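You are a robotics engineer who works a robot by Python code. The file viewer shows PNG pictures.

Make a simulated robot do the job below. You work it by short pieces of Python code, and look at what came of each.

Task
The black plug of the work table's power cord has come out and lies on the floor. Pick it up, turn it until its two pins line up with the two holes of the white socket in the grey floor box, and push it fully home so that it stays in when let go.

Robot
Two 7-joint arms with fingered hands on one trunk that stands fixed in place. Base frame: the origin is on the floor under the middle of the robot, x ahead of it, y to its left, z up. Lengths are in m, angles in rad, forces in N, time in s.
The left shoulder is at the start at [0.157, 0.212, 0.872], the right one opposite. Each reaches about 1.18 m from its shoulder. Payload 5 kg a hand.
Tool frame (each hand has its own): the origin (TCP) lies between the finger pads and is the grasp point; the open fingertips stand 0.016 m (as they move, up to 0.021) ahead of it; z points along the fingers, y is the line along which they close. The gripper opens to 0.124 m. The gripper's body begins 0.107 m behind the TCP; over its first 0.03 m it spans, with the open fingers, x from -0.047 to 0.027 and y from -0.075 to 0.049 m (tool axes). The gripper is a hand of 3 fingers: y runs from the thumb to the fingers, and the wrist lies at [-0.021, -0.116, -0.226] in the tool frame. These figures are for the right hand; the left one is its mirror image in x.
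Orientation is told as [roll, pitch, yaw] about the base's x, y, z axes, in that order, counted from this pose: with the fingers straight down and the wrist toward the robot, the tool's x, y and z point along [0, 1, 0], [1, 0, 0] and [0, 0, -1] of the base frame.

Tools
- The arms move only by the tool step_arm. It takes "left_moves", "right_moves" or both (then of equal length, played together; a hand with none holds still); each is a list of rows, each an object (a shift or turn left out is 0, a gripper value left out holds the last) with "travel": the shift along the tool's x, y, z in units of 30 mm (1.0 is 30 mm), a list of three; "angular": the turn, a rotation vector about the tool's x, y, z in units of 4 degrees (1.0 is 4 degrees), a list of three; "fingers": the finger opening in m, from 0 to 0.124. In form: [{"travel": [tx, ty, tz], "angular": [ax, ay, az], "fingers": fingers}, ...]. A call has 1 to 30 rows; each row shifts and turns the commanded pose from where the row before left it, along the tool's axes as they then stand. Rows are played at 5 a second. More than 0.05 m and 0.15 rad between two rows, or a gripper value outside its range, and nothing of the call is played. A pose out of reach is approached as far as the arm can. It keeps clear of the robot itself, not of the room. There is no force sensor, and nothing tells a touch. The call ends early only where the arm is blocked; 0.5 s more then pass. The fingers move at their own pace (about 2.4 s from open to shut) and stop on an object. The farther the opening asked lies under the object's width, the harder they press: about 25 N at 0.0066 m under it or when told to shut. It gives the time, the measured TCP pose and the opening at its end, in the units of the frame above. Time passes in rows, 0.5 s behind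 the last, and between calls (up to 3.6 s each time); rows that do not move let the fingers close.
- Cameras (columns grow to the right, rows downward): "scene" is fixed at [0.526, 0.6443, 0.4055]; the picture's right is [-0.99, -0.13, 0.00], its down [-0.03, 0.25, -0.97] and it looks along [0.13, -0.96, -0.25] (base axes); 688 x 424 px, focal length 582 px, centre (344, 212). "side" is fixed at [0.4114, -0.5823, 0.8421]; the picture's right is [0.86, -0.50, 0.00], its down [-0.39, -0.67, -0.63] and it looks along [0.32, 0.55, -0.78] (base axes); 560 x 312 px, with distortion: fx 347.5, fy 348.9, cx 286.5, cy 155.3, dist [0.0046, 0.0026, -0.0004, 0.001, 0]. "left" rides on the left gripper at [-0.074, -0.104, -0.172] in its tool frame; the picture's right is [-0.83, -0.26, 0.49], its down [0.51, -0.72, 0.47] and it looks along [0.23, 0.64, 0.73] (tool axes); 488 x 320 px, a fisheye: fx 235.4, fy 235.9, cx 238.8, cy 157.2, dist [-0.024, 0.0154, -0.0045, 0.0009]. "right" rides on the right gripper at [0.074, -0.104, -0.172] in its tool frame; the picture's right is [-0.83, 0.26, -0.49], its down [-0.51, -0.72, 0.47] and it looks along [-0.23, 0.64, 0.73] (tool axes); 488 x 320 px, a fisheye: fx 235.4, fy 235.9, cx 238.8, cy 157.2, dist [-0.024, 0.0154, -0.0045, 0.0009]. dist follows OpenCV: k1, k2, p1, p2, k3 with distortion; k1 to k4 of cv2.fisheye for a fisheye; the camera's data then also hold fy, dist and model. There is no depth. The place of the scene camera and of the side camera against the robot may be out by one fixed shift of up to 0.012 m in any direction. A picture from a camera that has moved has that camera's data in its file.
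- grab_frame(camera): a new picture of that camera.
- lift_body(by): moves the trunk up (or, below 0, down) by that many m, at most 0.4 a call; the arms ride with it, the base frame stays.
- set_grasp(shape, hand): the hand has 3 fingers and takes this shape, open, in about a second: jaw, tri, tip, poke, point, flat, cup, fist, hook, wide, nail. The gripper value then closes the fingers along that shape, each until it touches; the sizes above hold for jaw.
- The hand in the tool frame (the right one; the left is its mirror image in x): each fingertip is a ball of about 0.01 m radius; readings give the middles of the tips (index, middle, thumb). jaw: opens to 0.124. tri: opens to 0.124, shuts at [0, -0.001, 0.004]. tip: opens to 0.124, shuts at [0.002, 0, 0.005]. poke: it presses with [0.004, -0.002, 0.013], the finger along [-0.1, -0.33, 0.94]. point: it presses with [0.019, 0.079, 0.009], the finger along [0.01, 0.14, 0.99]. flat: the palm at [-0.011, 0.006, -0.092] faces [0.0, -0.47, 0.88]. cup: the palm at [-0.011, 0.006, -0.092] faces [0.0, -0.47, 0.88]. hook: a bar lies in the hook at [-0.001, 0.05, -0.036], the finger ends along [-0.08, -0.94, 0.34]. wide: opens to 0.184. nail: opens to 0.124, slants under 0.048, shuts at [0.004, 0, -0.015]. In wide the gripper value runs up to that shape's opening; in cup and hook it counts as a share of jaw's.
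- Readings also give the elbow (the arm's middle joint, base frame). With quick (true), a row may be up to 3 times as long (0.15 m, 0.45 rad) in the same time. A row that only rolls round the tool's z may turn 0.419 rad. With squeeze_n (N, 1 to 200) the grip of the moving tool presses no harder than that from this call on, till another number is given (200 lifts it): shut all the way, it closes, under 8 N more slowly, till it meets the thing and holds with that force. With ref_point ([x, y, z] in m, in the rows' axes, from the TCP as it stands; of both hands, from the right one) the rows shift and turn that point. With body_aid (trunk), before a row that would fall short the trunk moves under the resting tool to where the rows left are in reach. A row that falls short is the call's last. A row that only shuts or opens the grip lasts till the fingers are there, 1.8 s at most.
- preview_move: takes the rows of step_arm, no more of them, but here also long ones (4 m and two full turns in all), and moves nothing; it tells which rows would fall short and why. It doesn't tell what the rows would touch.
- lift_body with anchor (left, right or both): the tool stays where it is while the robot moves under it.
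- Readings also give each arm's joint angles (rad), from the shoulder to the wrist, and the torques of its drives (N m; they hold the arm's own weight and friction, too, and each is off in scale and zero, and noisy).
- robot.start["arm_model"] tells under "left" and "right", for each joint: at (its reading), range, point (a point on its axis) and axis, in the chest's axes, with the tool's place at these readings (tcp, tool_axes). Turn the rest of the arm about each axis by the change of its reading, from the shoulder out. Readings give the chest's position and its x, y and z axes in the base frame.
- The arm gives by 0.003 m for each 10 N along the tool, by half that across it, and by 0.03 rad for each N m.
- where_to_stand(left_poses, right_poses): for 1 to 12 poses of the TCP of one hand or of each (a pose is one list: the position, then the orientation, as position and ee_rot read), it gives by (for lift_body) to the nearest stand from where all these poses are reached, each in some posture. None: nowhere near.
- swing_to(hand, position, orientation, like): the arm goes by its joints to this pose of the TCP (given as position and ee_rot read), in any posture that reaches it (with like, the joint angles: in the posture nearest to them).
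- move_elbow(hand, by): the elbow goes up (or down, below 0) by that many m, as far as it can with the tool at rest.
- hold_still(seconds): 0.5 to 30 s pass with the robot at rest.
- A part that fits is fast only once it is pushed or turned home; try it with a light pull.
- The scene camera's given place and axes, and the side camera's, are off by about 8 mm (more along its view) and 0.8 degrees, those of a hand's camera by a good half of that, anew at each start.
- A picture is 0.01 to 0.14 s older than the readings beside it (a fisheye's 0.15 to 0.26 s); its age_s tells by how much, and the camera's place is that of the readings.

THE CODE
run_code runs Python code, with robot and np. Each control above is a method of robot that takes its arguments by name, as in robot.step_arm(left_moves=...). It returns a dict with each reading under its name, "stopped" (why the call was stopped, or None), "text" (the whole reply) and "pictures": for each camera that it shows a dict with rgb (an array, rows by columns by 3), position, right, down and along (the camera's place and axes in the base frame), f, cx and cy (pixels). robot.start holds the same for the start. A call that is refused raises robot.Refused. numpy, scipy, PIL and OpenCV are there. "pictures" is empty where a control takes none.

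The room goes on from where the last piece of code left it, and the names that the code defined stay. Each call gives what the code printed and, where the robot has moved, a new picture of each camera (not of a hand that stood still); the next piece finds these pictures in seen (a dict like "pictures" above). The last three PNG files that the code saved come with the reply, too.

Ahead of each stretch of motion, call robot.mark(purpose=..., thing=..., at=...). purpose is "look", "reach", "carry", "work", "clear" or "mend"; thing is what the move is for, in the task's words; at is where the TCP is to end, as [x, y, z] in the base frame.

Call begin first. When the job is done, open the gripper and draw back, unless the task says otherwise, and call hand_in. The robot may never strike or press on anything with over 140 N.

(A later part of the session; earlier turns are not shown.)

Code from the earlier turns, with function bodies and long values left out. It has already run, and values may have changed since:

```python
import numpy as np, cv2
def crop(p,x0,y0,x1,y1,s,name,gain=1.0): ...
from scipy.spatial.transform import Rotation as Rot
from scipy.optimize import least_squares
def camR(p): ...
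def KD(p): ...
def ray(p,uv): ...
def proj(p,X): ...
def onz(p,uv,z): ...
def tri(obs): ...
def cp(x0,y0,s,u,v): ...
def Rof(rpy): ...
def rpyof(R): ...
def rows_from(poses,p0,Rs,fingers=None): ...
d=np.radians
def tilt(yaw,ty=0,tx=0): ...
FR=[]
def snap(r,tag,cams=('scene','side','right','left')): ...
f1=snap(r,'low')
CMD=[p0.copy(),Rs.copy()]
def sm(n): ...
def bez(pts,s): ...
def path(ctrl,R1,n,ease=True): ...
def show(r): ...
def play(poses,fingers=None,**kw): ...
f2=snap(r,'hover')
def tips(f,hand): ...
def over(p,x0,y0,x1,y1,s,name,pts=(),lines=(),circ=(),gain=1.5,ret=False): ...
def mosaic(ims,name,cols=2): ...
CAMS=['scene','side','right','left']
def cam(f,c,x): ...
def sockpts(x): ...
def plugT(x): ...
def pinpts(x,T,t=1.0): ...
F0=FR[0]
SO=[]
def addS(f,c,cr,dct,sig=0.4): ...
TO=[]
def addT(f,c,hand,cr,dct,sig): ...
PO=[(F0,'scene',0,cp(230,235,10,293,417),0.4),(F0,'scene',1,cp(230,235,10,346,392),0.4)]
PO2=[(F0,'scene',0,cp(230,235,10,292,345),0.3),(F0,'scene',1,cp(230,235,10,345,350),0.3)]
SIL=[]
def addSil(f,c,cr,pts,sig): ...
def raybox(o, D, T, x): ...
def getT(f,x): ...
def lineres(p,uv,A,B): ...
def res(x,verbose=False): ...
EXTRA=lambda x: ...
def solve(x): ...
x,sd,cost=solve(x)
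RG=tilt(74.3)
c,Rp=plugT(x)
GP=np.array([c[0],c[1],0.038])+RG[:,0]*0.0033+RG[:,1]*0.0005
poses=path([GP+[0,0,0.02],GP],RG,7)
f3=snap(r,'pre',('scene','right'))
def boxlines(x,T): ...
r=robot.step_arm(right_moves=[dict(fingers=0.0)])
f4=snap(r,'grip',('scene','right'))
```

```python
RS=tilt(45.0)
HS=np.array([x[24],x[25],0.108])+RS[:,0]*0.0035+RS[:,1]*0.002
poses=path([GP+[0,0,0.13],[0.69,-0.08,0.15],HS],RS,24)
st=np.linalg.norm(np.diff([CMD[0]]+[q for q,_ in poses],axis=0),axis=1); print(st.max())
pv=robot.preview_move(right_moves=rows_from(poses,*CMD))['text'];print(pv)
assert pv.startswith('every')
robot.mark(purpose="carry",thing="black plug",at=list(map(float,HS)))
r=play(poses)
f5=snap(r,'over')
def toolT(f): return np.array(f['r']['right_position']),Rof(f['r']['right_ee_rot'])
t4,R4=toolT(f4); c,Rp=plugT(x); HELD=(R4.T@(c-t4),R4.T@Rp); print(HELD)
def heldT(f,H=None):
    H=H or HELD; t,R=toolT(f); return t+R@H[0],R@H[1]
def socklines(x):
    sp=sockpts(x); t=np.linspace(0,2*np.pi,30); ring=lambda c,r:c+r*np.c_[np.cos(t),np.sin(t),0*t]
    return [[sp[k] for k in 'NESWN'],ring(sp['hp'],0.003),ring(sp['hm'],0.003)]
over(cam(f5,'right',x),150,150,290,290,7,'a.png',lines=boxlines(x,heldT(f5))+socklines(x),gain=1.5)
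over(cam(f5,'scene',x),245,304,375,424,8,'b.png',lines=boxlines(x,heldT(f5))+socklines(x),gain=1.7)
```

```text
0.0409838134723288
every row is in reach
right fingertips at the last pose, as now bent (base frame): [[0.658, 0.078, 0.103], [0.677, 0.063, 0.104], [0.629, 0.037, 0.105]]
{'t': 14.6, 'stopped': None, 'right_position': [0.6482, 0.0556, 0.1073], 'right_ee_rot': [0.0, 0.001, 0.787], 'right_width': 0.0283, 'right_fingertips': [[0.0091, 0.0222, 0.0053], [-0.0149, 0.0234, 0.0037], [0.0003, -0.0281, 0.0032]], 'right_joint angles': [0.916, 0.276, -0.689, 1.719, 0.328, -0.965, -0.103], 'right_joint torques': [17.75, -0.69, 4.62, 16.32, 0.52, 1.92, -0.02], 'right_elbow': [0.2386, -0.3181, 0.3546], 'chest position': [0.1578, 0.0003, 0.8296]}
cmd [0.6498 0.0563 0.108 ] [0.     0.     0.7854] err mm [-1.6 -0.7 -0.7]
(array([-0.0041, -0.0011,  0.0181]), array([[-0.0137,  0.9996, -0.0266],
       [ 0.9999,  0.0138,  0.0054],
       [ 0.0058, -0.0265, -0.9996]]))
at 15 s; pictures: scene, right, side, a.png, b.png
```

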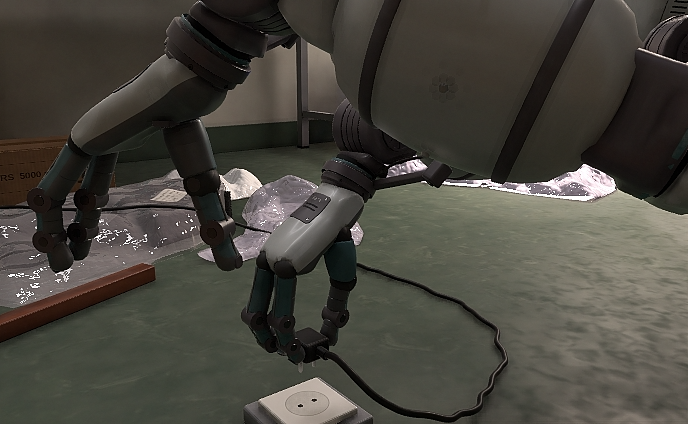

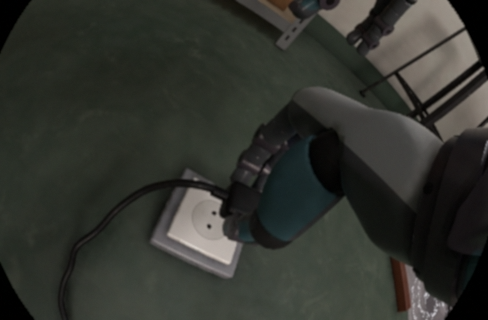

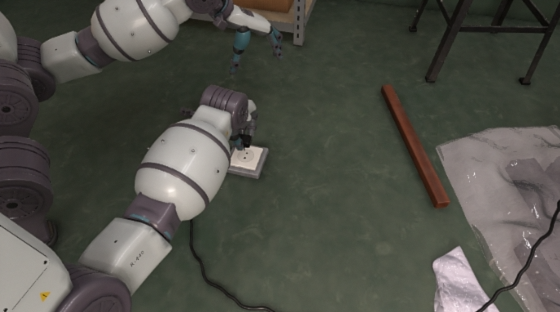

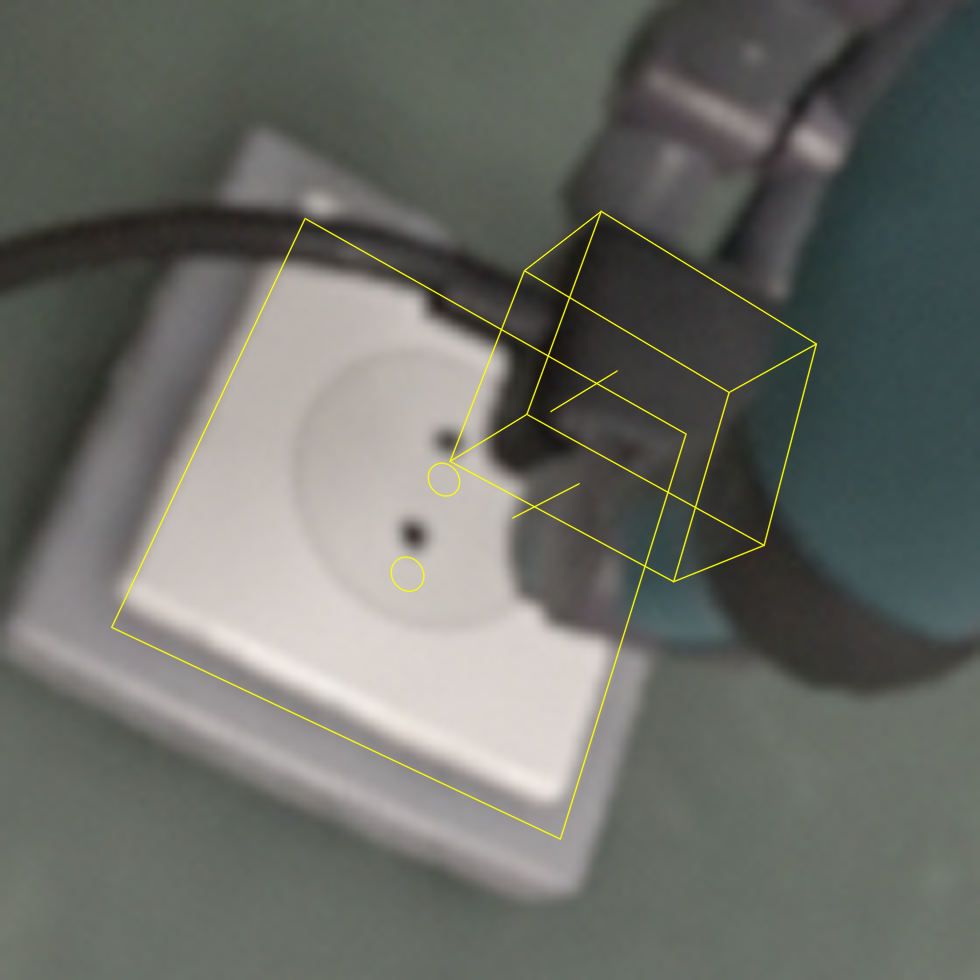

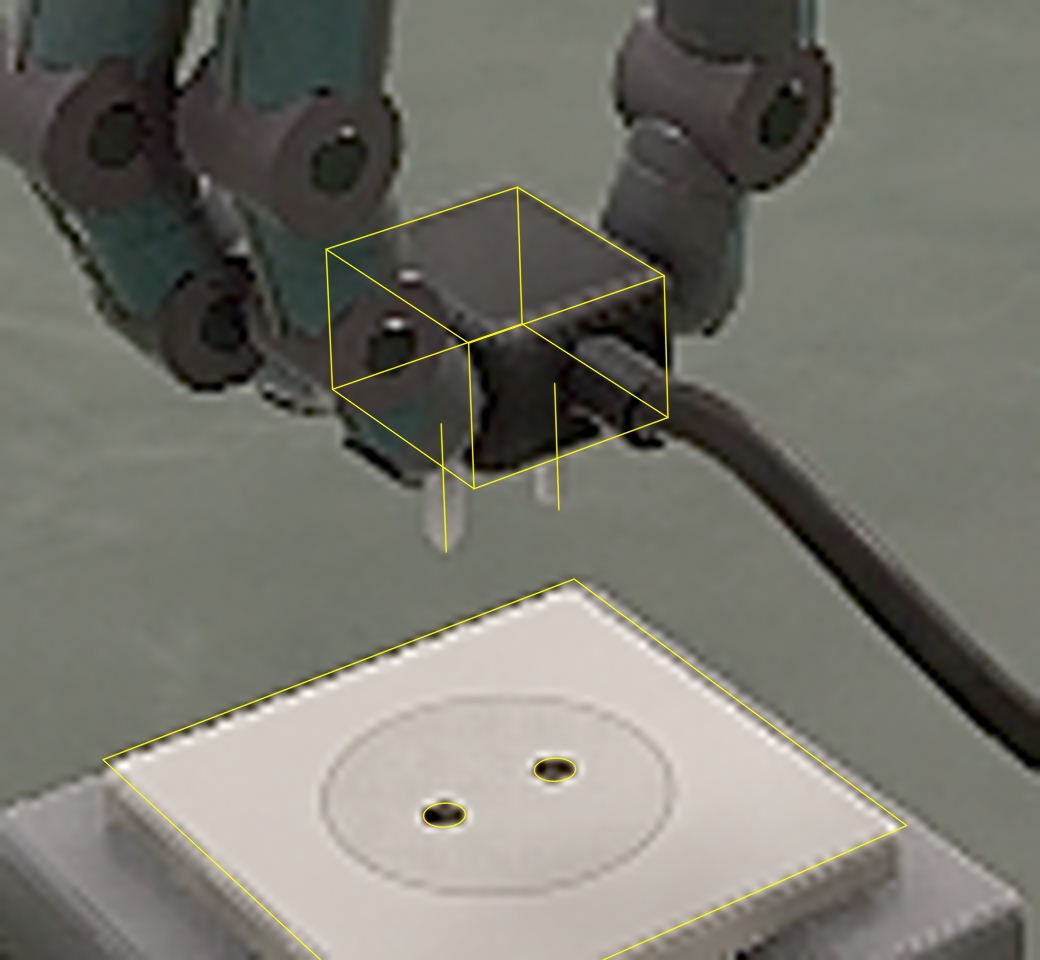

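```python
crop(f5['pics']['scene'],280,318,350,388,14,'a.png',1.7)
crop(f5['pics']['right'],180,170,270,260,11,'b.png',1.9)
mosaic([over(F0['pics']['side'],420,225,540,312,5,None,ret=True,gain=1.1),over(f5['pics']['side'],420,225,540,312,5,None,ret=True,gain=1.1),over(F0['pics']['side'],215,115,285,185,6,None,ret=True),over(f5['pics']['side'],215,115,285,185,6,None,ret=True)],'c.png')
```

```text
at 15 s; pictures: a.png, b.png, c.png
```

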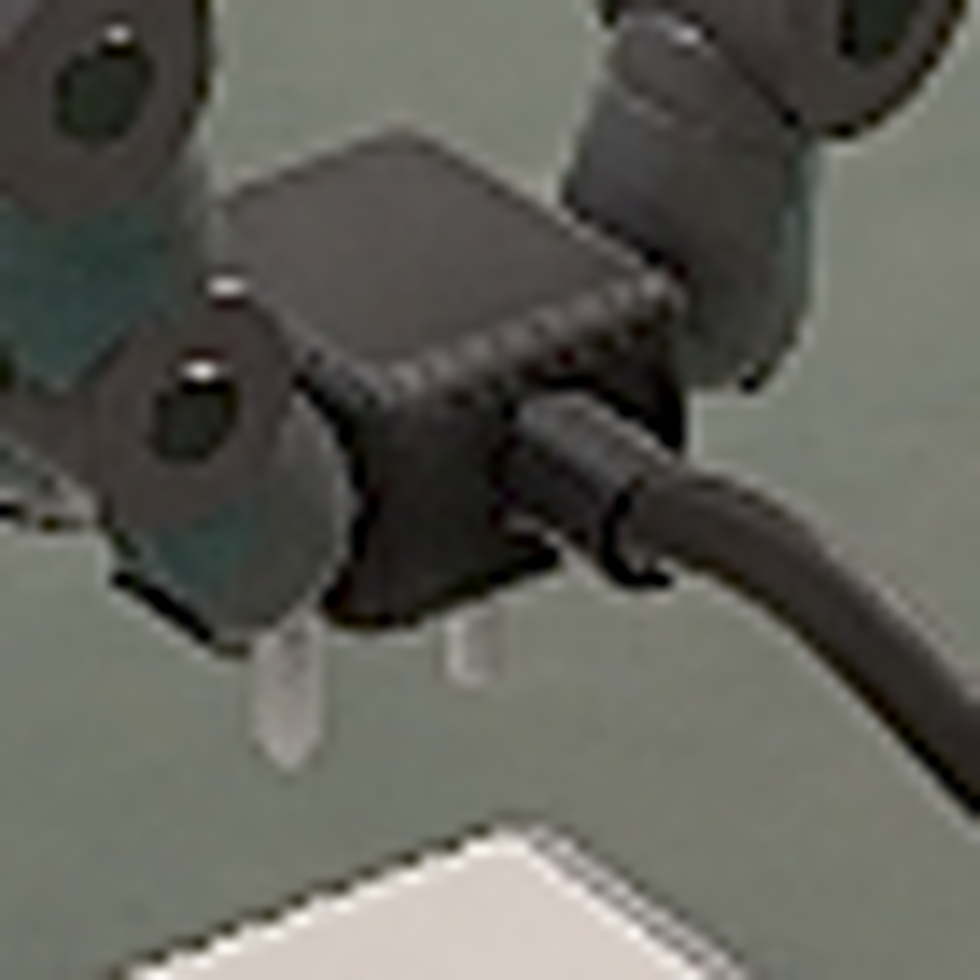

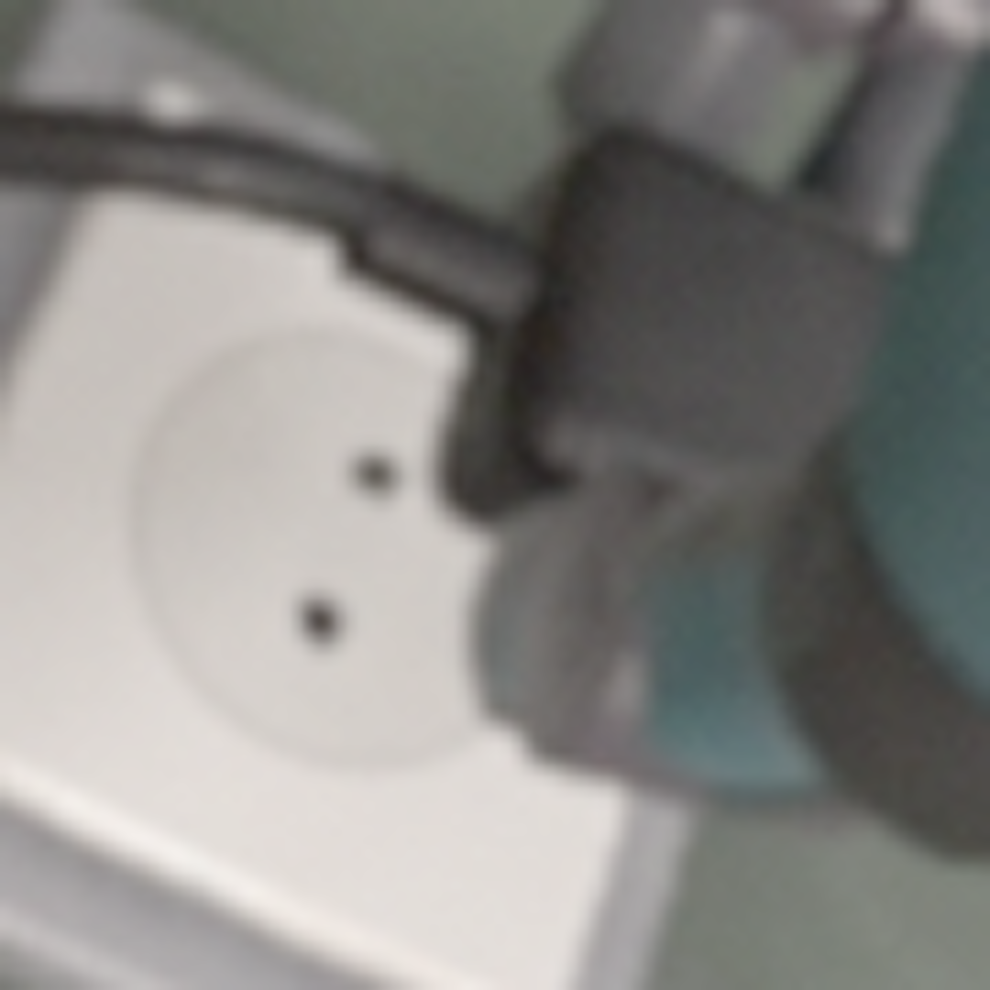

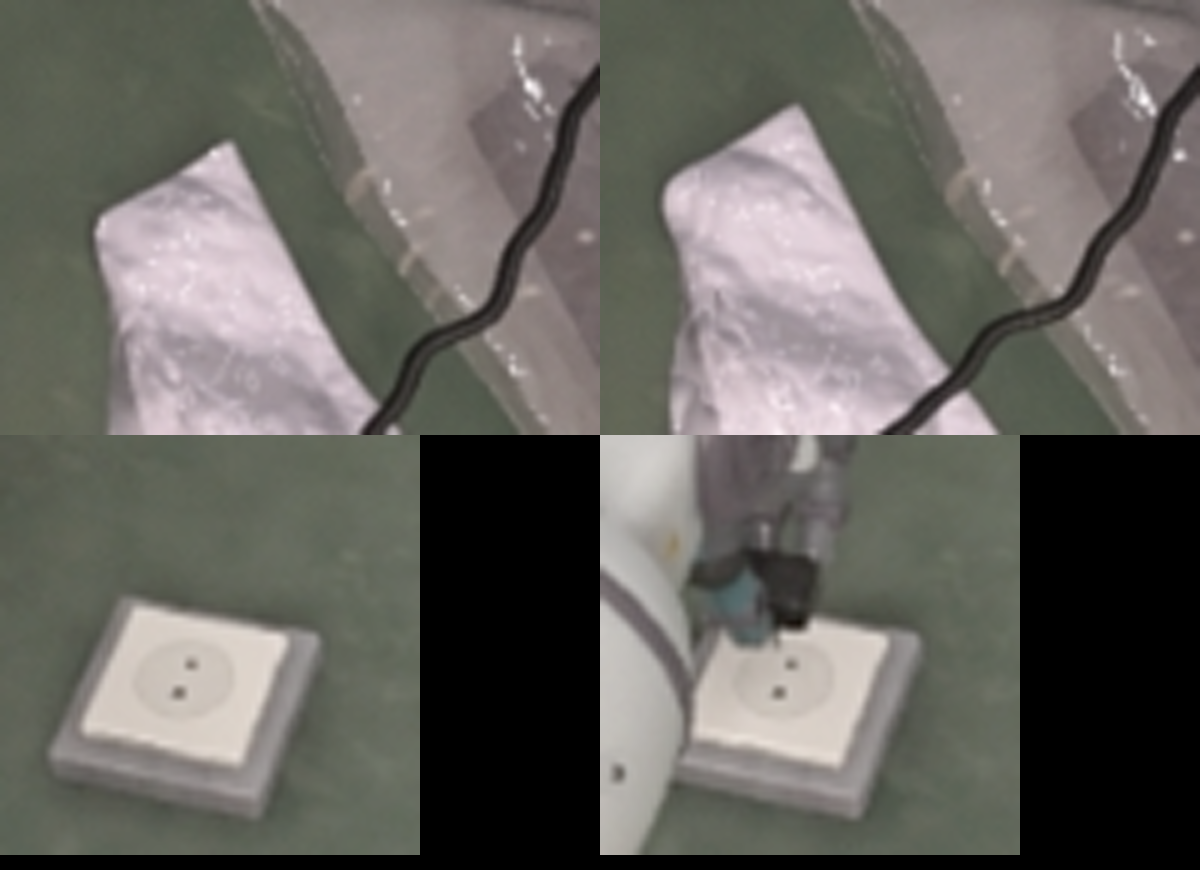

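```python
# extend params: 42..47 held plug pose in tool frame (offset, rotvec on nominal), 48 corner z offset, 49.. per-frame errors of right hand (6 each)
HN=np.array([[0,1,0],[1,0,0],[0,0,-1.]])
PF=['start','low','hover','pre','over','near','near2','x1','x2']
x=np.r_[x[:42],HELD[0],0,0,0,-0.001,np.zeros(6*len(PF))]
def ferr(f,x):
    if f['tag'] not in PF: return np.zeros(3),np.eye(3)
    i=49+6*PF.index(f['tag']); return x[i:i+3],Rot.from_rotvec(x[i+3:i+6]).as_matrix()
def toolX(f,x):
    t,R=toolT(f); dt,dR=ferr(f,x); return t+dt,dR@R
def cam(f,c,x):
    p=dict(f['pics'][c]); i=CAMS.index(c)*6; M=camR(p)
    pos=np.array(p['position'])+x[i:i+3]@M
    M2=Rot.from_rotvec(x[i+3:i+6]).as_matrix()@M
    if c=='right':
        t,_=toolT(f);dt,dR=ferr(f,x); pos=t+dt+dR@(pos-t); M2=M2@dR.T
    p['position']=pos; p['right'],p['down'],p['along']=M2; return p
def sockpts(x):
    c=x[24:27];u=np.array([np.cos(x[27]),np.sin(x[27]),0]);v=np.array([-u[1],u[0],0]);a=x[28];h=x[29];c2=c+[0,0,x[48]]
    return dict(hp=c+h*u,hm=c-h*u,N=c2+a*(u+v),E=c2+a*(u-v),S=c2-a*(u+v),W=c2+a*(v-u))
def heldH(x): return x[42:45],Rot.from_rotvec(x[45:48]).as_matrix()@HN
def getT(f,x):
    if f['tag'] in('start','low','hover','pre'): return plugT(x)
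    t,R=toolX(f,x);h=heldH(x); return t+R@h[0],R@h[1]
EXTRA=lambda x:[x[45:48]/0.1,(x[42:45]-HELD[0])/0.003,[(x[48]+0.001)/0.001],(x[49:].reshape(-1,6)/[0.0005,0.0005,0.0005,0.0015,0.0015,0.0015]).ravel()]
SO=[(f,c,k,uv,s if k[0]=='h' else 1.0) for f,c,k,uv,s in SO]
addS(f5,'right',(180,170,11),dict(hp=(374,472),hm=(319,621)))
addS(f5,'right',(150,150,7),dict(W=(118,598),S=(558,806)),0.8)
PO+= [(f5,'scene',0,cp(280,318,14,288,772),0.4),(f5,'scene',1,cp(280,318,14,474,692),0.4)]
PO2+=[(f5,'scene',0,cp(280,318,14,288,670),0.2),(f5,'scene',1,cp(280,318,14,474,640),0.3)]
addSil(f5,'scene',(280,318,14),[(240,188),(320,157),(400,127),(470,160),(540,203),(686,400),(686,435),(530,575),(450,607),(375,632),(335,615)],0.4)
addSil(f5,'right',(180,170,11),[(630,125),(700,157),(770,192),(850,232),(590,142),(470,355),(450,410),(438,470),(455,510),(485,527)],0.6)
addSil(f3,'right',(180,130,8),[(475,403),(520,424),(570,457),(360,560),(335,620),(322,660),(345,688),(385,708),(410,450)],0.7)
addSil(f5,'side',(215,115,6),[(817-600,575-435),(812-600,615-435),(795-600,629-435),(790-600,553-435)],0.6)
x,sd,cost=solve(x); res(x,True); print(cost)
def rep(x,sd):
    print(x[:24].reshape(4,6)); print('sock',x[24:30],sd[24:30]); print('plug',x[30:42],sd[30:42],np.degrees(x[[27,33,34,35]]),sep='\n')
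    print('held',x[42:45],np.degrees(x[45:48]),sd[42:45],np.degrees(sd[45:48])); print(x[48],x[49:].reshape(-1,6)*1000)
rep(x,sd)
```

```text
('start', 'scene', 'hp') [0.07 0.07]
('start', 'scene', 'hm') [0.16 0.  ]
('start', 'scene', 'E') [-1.01 -0.04]
('start', 'scene', 'S') [-0.18  0.57]
('start', 'scene', 'W') [0.97 0.85]
('start', 'side', 'hp') [-0.04  0.01]
('start', 'side', 'hm') [0.05 0.01]
('start', 'side', 'N') [-0.08 -0.19]
('start', 'side', 'E') [-0.01 -0.2 ]
('start', 'side', 'S') [-0.3  -0.69]
('start', 'side', 'W') [-0.55 -0.78]
('start', 'left', 'hp') [0.4  0.32]
('start', 'left', 'hm') [0.38 0.19]
('start', 'left', 'E') [-0.31  0.34]
('start', 'left', 'S') [ 0.19 -0.19]
('start', 'left', 'W') [0.1  0.29]
('start', 'left', 'N') [-0.22  0.08]
('start', 'right', 'hp') [-0.01 -0.  ]
('start', 'right', 'hm') [-0.13 -0.03]
('start', 'right', 'N') [-0.1   0.39]
('start', 'right', 'E') [-0.56  0.42]
('start', 'right', 'S') [-0.21 -1.29]
('start', 'right', 'W') [-0.3  -1.33]
('low', 'left', 'hp') [-0.25 -0.18]
('low', 'left', 'hm') [-0.15 -0.22]
('low', 'left', 'E') [-0.81 -0.19]
('low', 'left', 'S') [-0.29 -0.64]
('low', 'left', 'W') [-0.58  0.03]
('low', 'left', 'N') [-0.9  -0.15]
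('low', 'right', 'hp') [0.06 0.07]
('low', 'right', 'hm') [-0.01 -0.02]
('low', 'right', 'N') [-0.15  0.71]
('low', 'right', 'E') [-0.54  0.51]
('low', 'right', 'S') [-0.23 -0.9 ]
('low', 'right', 'W') [-0.22 -1.1 ]
('hover', 'right', 'hp') [0.03 0.05]
('hover', 'right', 'hm') [0.12 0.09]
('hover', 'right', 'S') [ 1.26 -1.74]
('hover', 'right', 'E') [-0.07 -0.07]
('over', 'right', 'hp') [0.13 0.2 ]
('over', 'right', 'hm') [ 0.11 -0.04]
('over', 'right', 'W') [ 0.04 -1.19]
('over', 'right', 'S') [ 0.43 -0.96]
('hover', 'scene', 'tip') [-0.39 -0.29]
('hover', 'scene', 'tip') [-0.04  0.4 ]
('hover', 'scene', 'tip') [-0.39  1.09]
('low', 'scene', 'tip') [-0.1   0.73]
('low', 'scene', 'tip') [0.14 0.87]
('start', 'scene', 'tip') [0.11 0.18]
('start', 'scene', 'tip') [-0.28 -0.32]
('low', 'scene', 'tip') [1.38 0.94]
('low', 'scene', 'tip') [-0.39  0.76]
('low', 'scene', 'tip') [ 1.46 -0.76]
('start', 'scene', 'tip') [0.17 0.67]
('start', 'scene', 'tip') [-3.7  -0.51]
('start', 'scene', 'tip') [-0.63 -1.56]
('hover', 'right', 'tip') [-1.22  0.13]
('hover', 'right', 'tip') [-1.84  0.16]
('start', 'scene', 'pin') [0.25 0.18]
('start', 'scene', 'pin') [ 0.13 -0.47]
('over', 'scene', 'pin') [-0.02 -0.5 ]
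('over', 'scene', 'pin') [-0.02 -0.19]
('start', 'scene', 'pinax') 0.08
('start', 'scene', 'pinax') -0.02
('over', 'scene', 'pinax') -0.05
('over', 'scene', 'pinax') -0.04
('start', 'scene', 'sil') [ 0.13  0.24 -0.05  0.14  0.49 -0.1  -0.22  0.06  0.    0.21  0.04 -0.33 -0.37]
('start', 'side', 'sil') [-0.24 -0.02 -0.08 -0.2   0.06  0.02 -0.07 -0.03  0.09 -0.33 -0.11 -0.14  0.  ]
('hover', 'right', 'sil') [-0.27  0.16 -0.24 -0.43 -0.42  0.2   0.53 -0.21  0.21 -0.04  0.04  0.7  -0.16  0.62]
('start', 'right', 'sil') [-0.37 -0.29 -0.96 -0.7   0.18 -0.48]
('over', 'scene', 'sil') [-0.15  0.05  0.29  0.28  0.01  0.47  0.52  0.19  0.22  0.    0.02]
('over', 'right', 'sil') [-0.    0.18  0.09 -0.02 -0.54 -0.69 -0.28 -0.7  -0.65 -0.31]
('pre', 'right', 'sil') [ 0.19  0.1  -0.1  -0.34 -0.03 -0.12  0.29  0.01 -0.01]
('over', 'side', 'sil') [-0.61 -0.09 -0.61 -0.05]
floor [-0.13 -0.2 ]
63.5575467009083
[[-0.0079 -0.007   0.0082  0.0041 -0.0049  0.0022]
 [ 0.004  -0.0023  0.004  -0.0039 -0.0059 -0.0076]
 [-0.0021  0.0047 -0.0106 -0.004  -0.0062  0.0004]
 [-0.0013 -0.0067  0.0028  0.0084 -0.0158  0.0029]]
sock [0.6506 0.0558 0.0304 0.782  0.042  0.0096] [0.0005 0.0008 0.0007 0.0067 0.0003 0.0001]
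plug
[ 0.8316 -0.4131  0.0202  0.0112  0.0257  1.2812  0.0184  0.0164  0.0218  0.0203  0.0024 -0.0001]
[0.0006 0.0008 0.0006 0.0191 0.0195 0.0167 0.0003 0.0003 0.0007 0.0006 0.0009 0.0006]
[44.8051  0.6421  1.4707 73.4101]
held [-0.0051 -0.001   0.0169] [-1.5193 -0.3793 -4.1811] [0.0008 0.0007 0.0008] [1.0146 1.1935 1.1264]
-0.0021130050679321827 [[-0.1493  0.3614  0.2334  0.8835 -0.3961  1.6356]
 [ 0.0167 -0.0217 -0.0338 -0.2178  0.1463 -0.1161]
 [ 0.6891  0.2892  0.2124  0.3739 -0.2258 -1.1607]
 [-0.1481  0.0982 -0.0399  0.0177  0.0219 -0.0215]
 [-0.3196 -0.4033 -0.3317 -0.5364 -0.5916 -0.0926]
 [ 0.      0.      0.      0.      0.      0.    ]
 [ 0.      0.      0.      0.      0.      0.    ]
 [ 0.      0.      0.      0.      0.      0.    ]
 [ 0.      0.      0.      0.      0.      0.    ]]
at 15 s; pictures: none, as the robot has not moved
```

```python
import inspect
PRI=[([0.007,0.007,0.012],0.01),([0.007,0.007,0.012],0.01),([0.003,0.003,0.008],0.005),([0.003,0.003,0.008],0.007)]
def res(x,verbose=False):
    out=[];sp=sockpts(x);cache={}
    def C(f,c):
        k=(f['tag'],c)
        if k not in cache: cache[k]=cam(f,c,x)
        return cache[k]
    def add(tag,e,sig):
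        out.append(np.atleast_1d(e)/sig)
        if verbose and (verbose is True or tag[0] in verbose): print(tag,np.round(e,2))
    for f,c,k,uv,s in SO: add((f['tag'],c,k),proj(C(f,c),sp[k])[0]-uv,s)
    for f,c,X,uv,s in TO: add((f['tag'],c,'tip'),proj(C(f,c),X)[0]-uv,s)
    for f,c,k,uv,s in PO: add((f['tag'],c,'pin'),proj(C(f,c),pinpts(x,getT(f,x))[k])[0]-uv,s)
    for f,c,k,uv,s in PO2: T=getT(f,x); add((f['tag'],c,'pinax'),lineres(C(f,c),uv,pinpts(x,T)[k],pinpts(x,T,0)[k]),s)
    for f,c,uv,s in SIL:
        p=C(f,c); add((f['tag'],c,'sil'),raybox(p['position'],ray(p,uv),getT(f,x),x)*p['f'],s)
    pp=pinpts(x,plugT(x)); add('floor',np.array([pp[0][2],pp[1][2]])*1000,0.3)
    for i,(sp_,sr) in enumerate(PRI):
        out.append(x[i*6:i*6+3]/sp_); out.append(x[i*6+3:i*6+6]/sr)
    out.append([(x[29]-0.0095)/0.0002,(x[40]-0.003)/0.001,x[41]/0.0005,x[33]/0.1,x[34]/0.1])
    out+=EXTRA(x)
    return np.concatenate(out)
def solve(x):
    s=least_squares(res,x,x_scale=0.001,loss='soft_l1',f_scale=1.5); COV[0]=np.linalg.inv(s.jac.T@s.jac); return s.x,np.sqrt(np.diag(COV[0])),s.cost
COV=[None]
def rel(x,f):
    T=getT(f,x);sp=sockpts(x);pp=pinpts(x,T);u=np.array([np.cos(x[27]),np.sin(x[27]),0]);v=np.array([-u[1],u[0],0]);B=np.array([u,v,[0,0,1]])
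    return np.r_[B@(pp[0]-sp['hp'])*1000,B@(pp[1]-sp['hm'])*1000,np.degrees(Rot.from_matrix(B@T[1]).as_rotvec())]
def relsd(x,f):
    J=np.array([(rel(x+1e-6*e,f)-rel(x,f))/1e-6 for e in np.eye(len(x))]).T; return np.sqrt(np.diag(J@COV[0]@J.T))
print(rel(x,f5))
x,sd,cost=solve(x); print(cost); rep(x,sd); print(rel(x,f5),relsd(x,f5),sep='\n')
over(cam(f5,'right',x),150,150,290,290,7,'a.png',lines=boxlines(x,getT(f5,x))+socklines(x),gain=1.5)
over(cam(f5,'scene',x),245,304,375,424,8,'b.png',lines=boxlines(x,getT(f5,x))+socklines(x),gain=1.7)
```

```text
[-2.8046 -3.1052 39.5382 -2.74   -4.6028 39.0532 -0.4194 -1.4636  4.4632]
57.171216616933684
[[-0.0079 -0.007   0.0083  0.0041 -0.005   0.0023]
 [ 0.0028 -0.0018  0.0038 -0.0044 -0.0071 -0.0072]
 [-0.0023  0.0044 -0.0112 -0.0034 -0.0069  0.0005]
 [-0.0015 -0.0065  0.0068  0.0131 -0.0214  0.0043]]
sock [0.6506 0.0558 0.0304 0.782  0.0419 0.0096] [0.0005 0.0008 0.0007 0.0069 0.0003 0.0001]
plug
[ 0.8316 -0.4132  0.0202  0.0123  0.0253  1.2804  0.0184  0.0165  0.0218  0.0203  0.0024 -0.    ]
[0.0005 0.0008 0.0006 0.0191 0.0175 0.0167 0.0003 0.0003 0.0007 0.0006 0.0009 0.0004]
[44.8074  0.7065  1.4507 73.3625]
held [-0.005  -0.001   0.0169] [-1.5423 -0.3297 -4.1974] [0.0008 0.0007 0.0008] [0.9196 1.1002 1.1179]
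-0.002116630079901398 [[-0.1296  0.3715  0.2207  0.9048 -0.3824  1.634 ]
 [ 0.0229 -0.035  -0.0424 -0.263   0.1612 -0.1674]
 [ 0.6733  0.2984  0.1842  0.3133 -0.2432 -1.1545]
 [-0.1472  0.0617 -0.0624  0.016   0.0216 -0.0214]
 [-0.2644 -0.3518 -0.3226 -0.505  -0.618  -0.0862]
 [ 0.      0.      0.      0.      0.      0.    ]
 [ 0.      0.      0.      0.      0.      0.    ]
 [ 0.      0.      0.      0.      0.      0.    ]
 [ 0.      0.      0.      0.      0.      0.    ]]
[-2.7326 -3.0012 39.593  -2.6675 -4.5021 39.0993 -0.3696 -1.4888  4.4775]
[0.4812 0.7363 0.6443 0.497  0.615  0.502  1.101  0.9171 1.1784]
at 15 s; pictures: a.png, b.png
```

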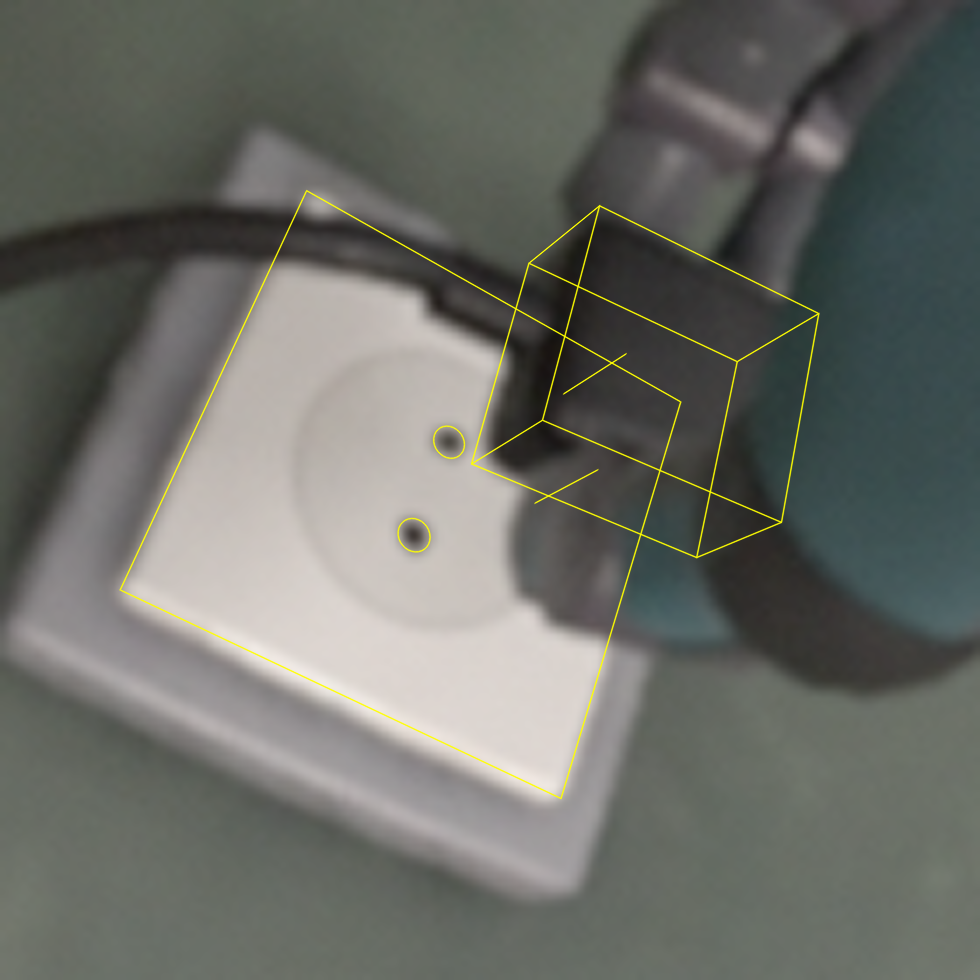

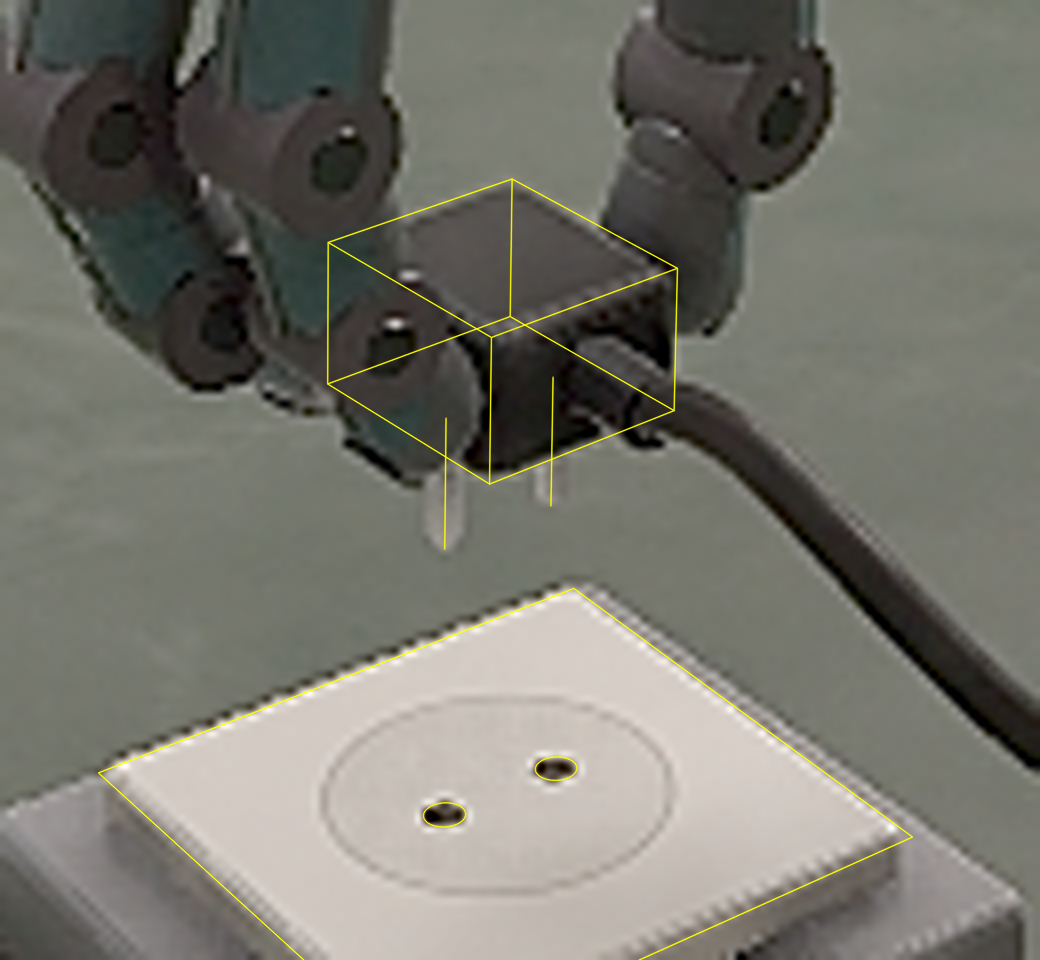

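```python
def target(x,f,h,gainR=1.0):
    T=getT(f,x); pm=np.mean(pinpts(x,T),0); Rs_=Rot.from_euler('z',x[27]).as_matrix()
    dR=Rot.from_rotvec(Rot.from_matrix(Rs_@T[1].T).as_rotvec()*gainR).as_matrix()
    goal=x[24:27]+[0,0,h]
    return goal+dR@(CMD[0]-pm),dR@CMD[1]
q,Q=target(x,f5,0.004,0.92); print(q,np.degrees(rpyof(Q)))
robot.mark(purpose="carry",thing="black plug",at=list(map(float,q)))
r=play(path([q+[0,0,0.018],q],Q,8))
f6=snap(r,'near')
print(rel(x,f6))
over(cam(f6,'right',x),150,130,290,270,7,'a.png',lines=boxlines(x,getT(f6,x))+socklines(x),gain=1.5)
crop(f6['pics']['scene'],275,350,345,420,14,'b.png',1.5)
over(cam(f6,'scene',x),275,350,345,420,14,'c.png',lines=boxlines(x,getT(f6,x))+socklines(x),gain=1.5)
```

```text
[0.6502 0.0614 0.0726] [ 0.2952  1.3797 40.884 ]
{'t': 16.5, 'stopped': None, 'right_position': [0.6498, 0.0628, 0.0733], 'right_ee_rot': [0.009, 0.023, 0.716], 'right_width': 0.0283, 'right_fingertips': [[0.0091, 0.0222, 0.0053], [-0.0149, 0.0234, 0.0037], [0.0003, -0.0281, 0.0032]], 'right_joint angles': [0.901, 0.225, -0.675, 1.632, 0.258, -0.923, -0.056], 'right_joint torques': [17.19, -2.28, 4.01, 16.11, 0.4, 1.83, 0.01], 'right_elbow': [0.231, -0.2944, 0.3474], 'chest position': [0.1578, 0.0004, 0.8296]}
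cmd [0.6502 0.0614 0.0726] [0.0052 0.0241 0.7136] err mm [-0.4  1.4  0.7]
[ 2.7816  0.8222  5.6814  2.7822  0.6868  5.5968  0.2257 -0.2515  0.4042]
at 17 s; pictures: scene, right, side, a.png, b.png, c.png
```

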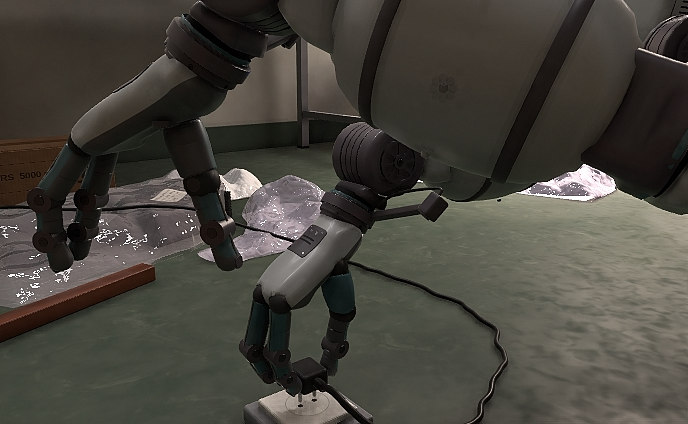

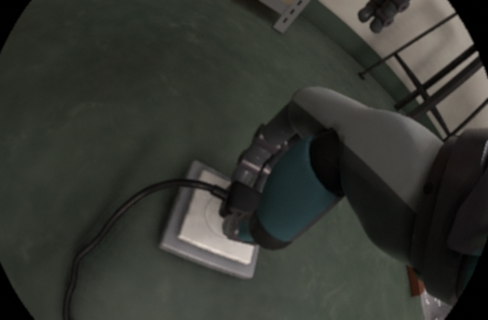

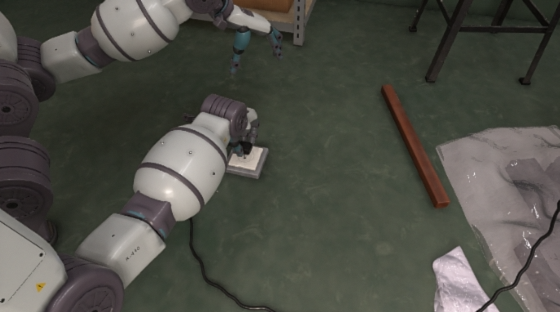

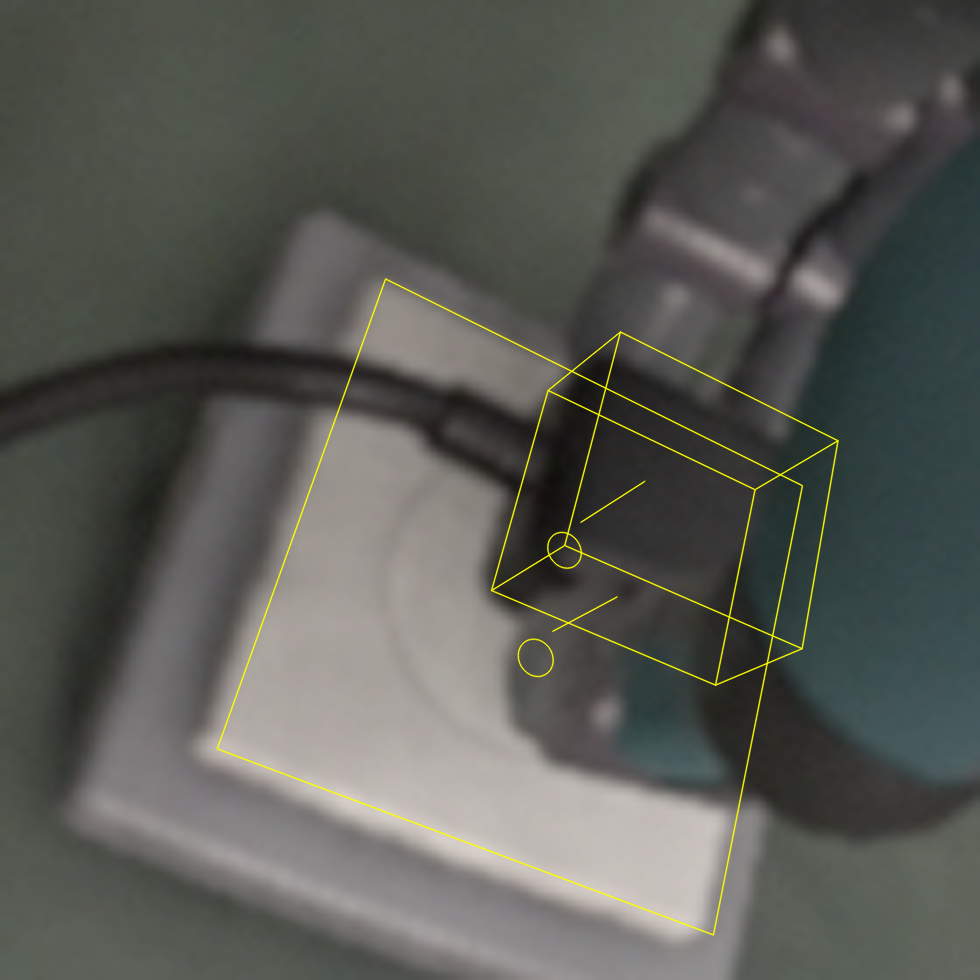

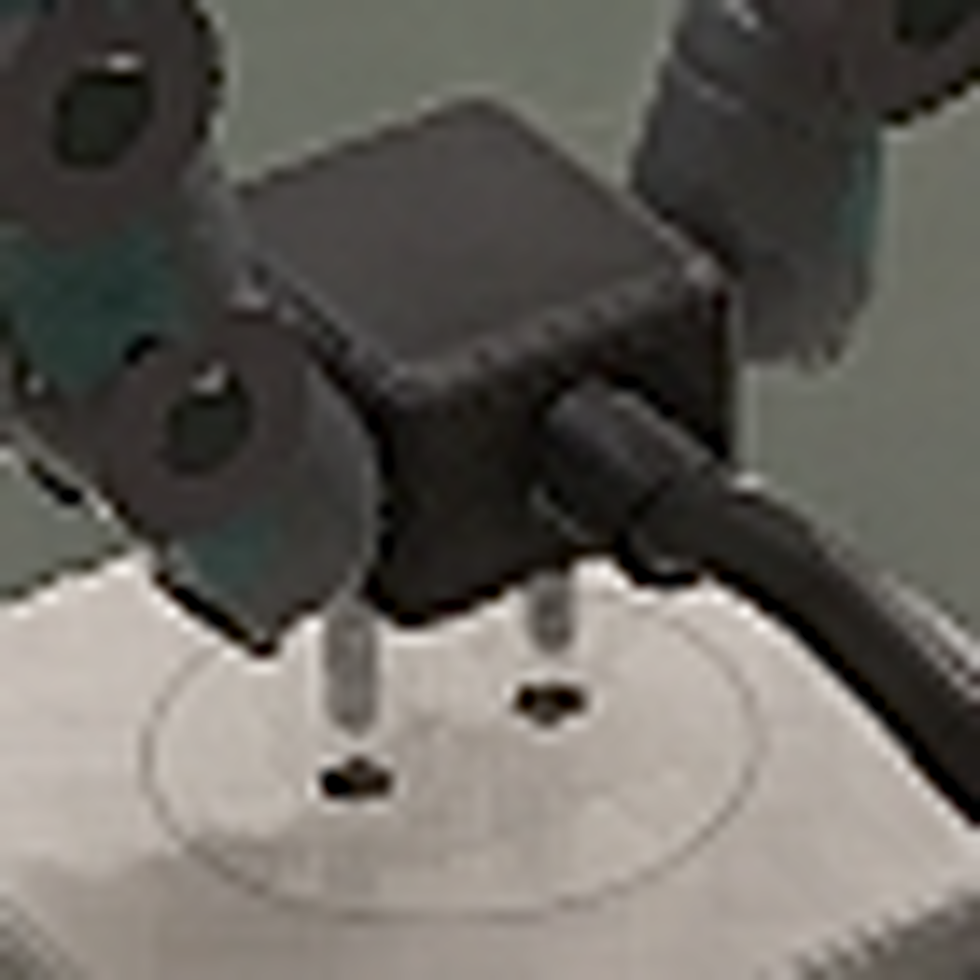

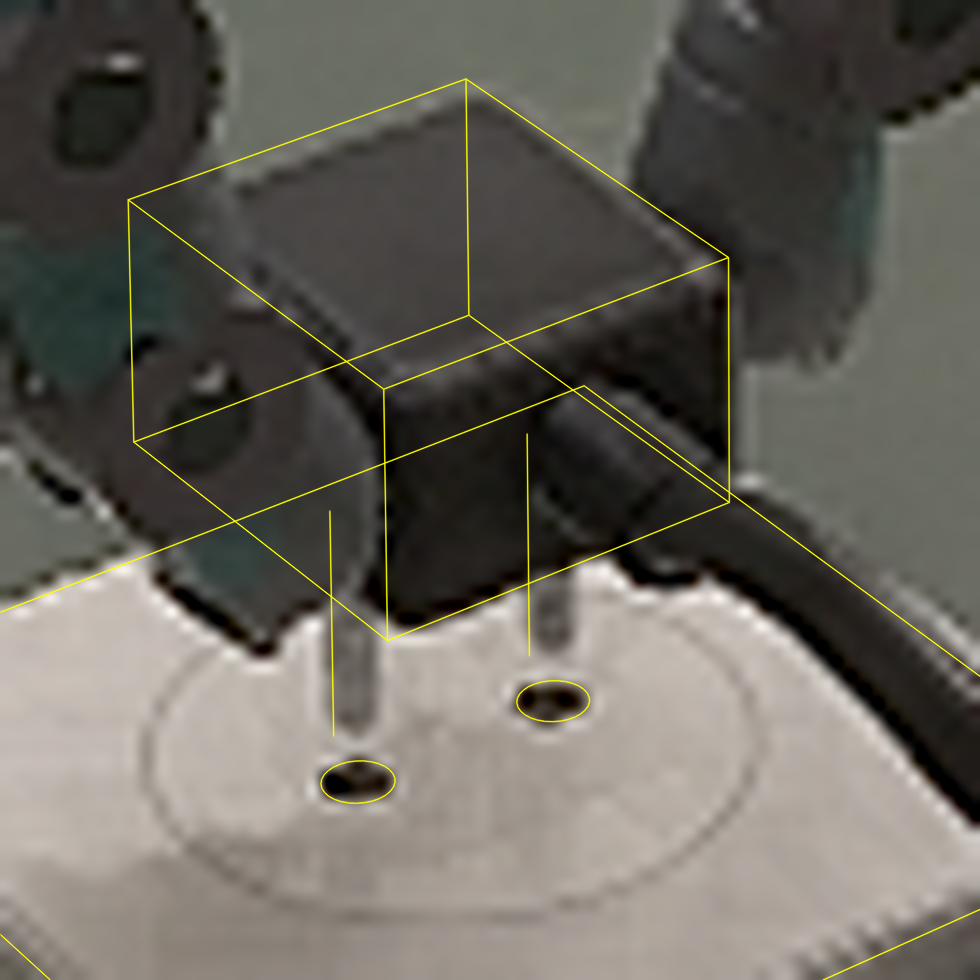

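```python
g=robot.grab_frame(camera='right'); print(g['text'])
for f in FR:
    t,R=toolT(f);p=f['pics']['right']; print(f['tag'],R.T@(p['position']-t),R.T@camR(p)[2],R.T@camR(p)[0])
print(g['pictures']['right']['position'],f6['pics']['right']['position'])
mosaic([over(f['pics']['right'],205,165,275,235,7,None,ret=True,gain=2) for f in (f4,f5,f6)]+[over(g['pictures']['right'],205,165,275,235,7,None,ret=True,gain=2)],'a.png')
crop(f6['pics']['right'],150,140,280,290,7,'b.png',1.3)
crop(f6['pics']['side'],220,125,275,185,16,'c.png',1.3)
```

```text
taken
start [ 0.0727 -0.1051 -0.1696] [-0.2347  0.6399  0.7318] [-0.8292  0.2611 -0.4942]
low [ 0.0729 -0.1048 -0.1716] [-0.2317  0.6409  0.7318] [-0.8295  0.2628 -0.4928]
hover [ 0.0739 -0.1057 -0.1722] [-0.2329  0.6415  0.7309] [-0.8298  0.2609 -0.4933]
pre [ 0.0743 -0.1056 -0.1704] [-0.2342  0.6413  0.7307] [-0.8305  0.2588 -0.4933]
grip [ 0.0744 -0.1055 -0.1705] [-0.2343  0.6409  0.731 ] [-0.8306  0.2587 -0.4931]
over [ 0.0724 -0.1036 -0.1735] [-0.2313  0.6414  0.7315] [-0.8306  0.2613 -0.4917]
near [ 0.074  -0.106  -0.1711] [-0.232   0.642   0.7308] [-0.8293  0.2621 -0.4935]
[0.5253 0.0505 0.2475] [0.5253 0.0505 0.2475]
at 17 s; pictures: a.png, b.png, c.png
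```

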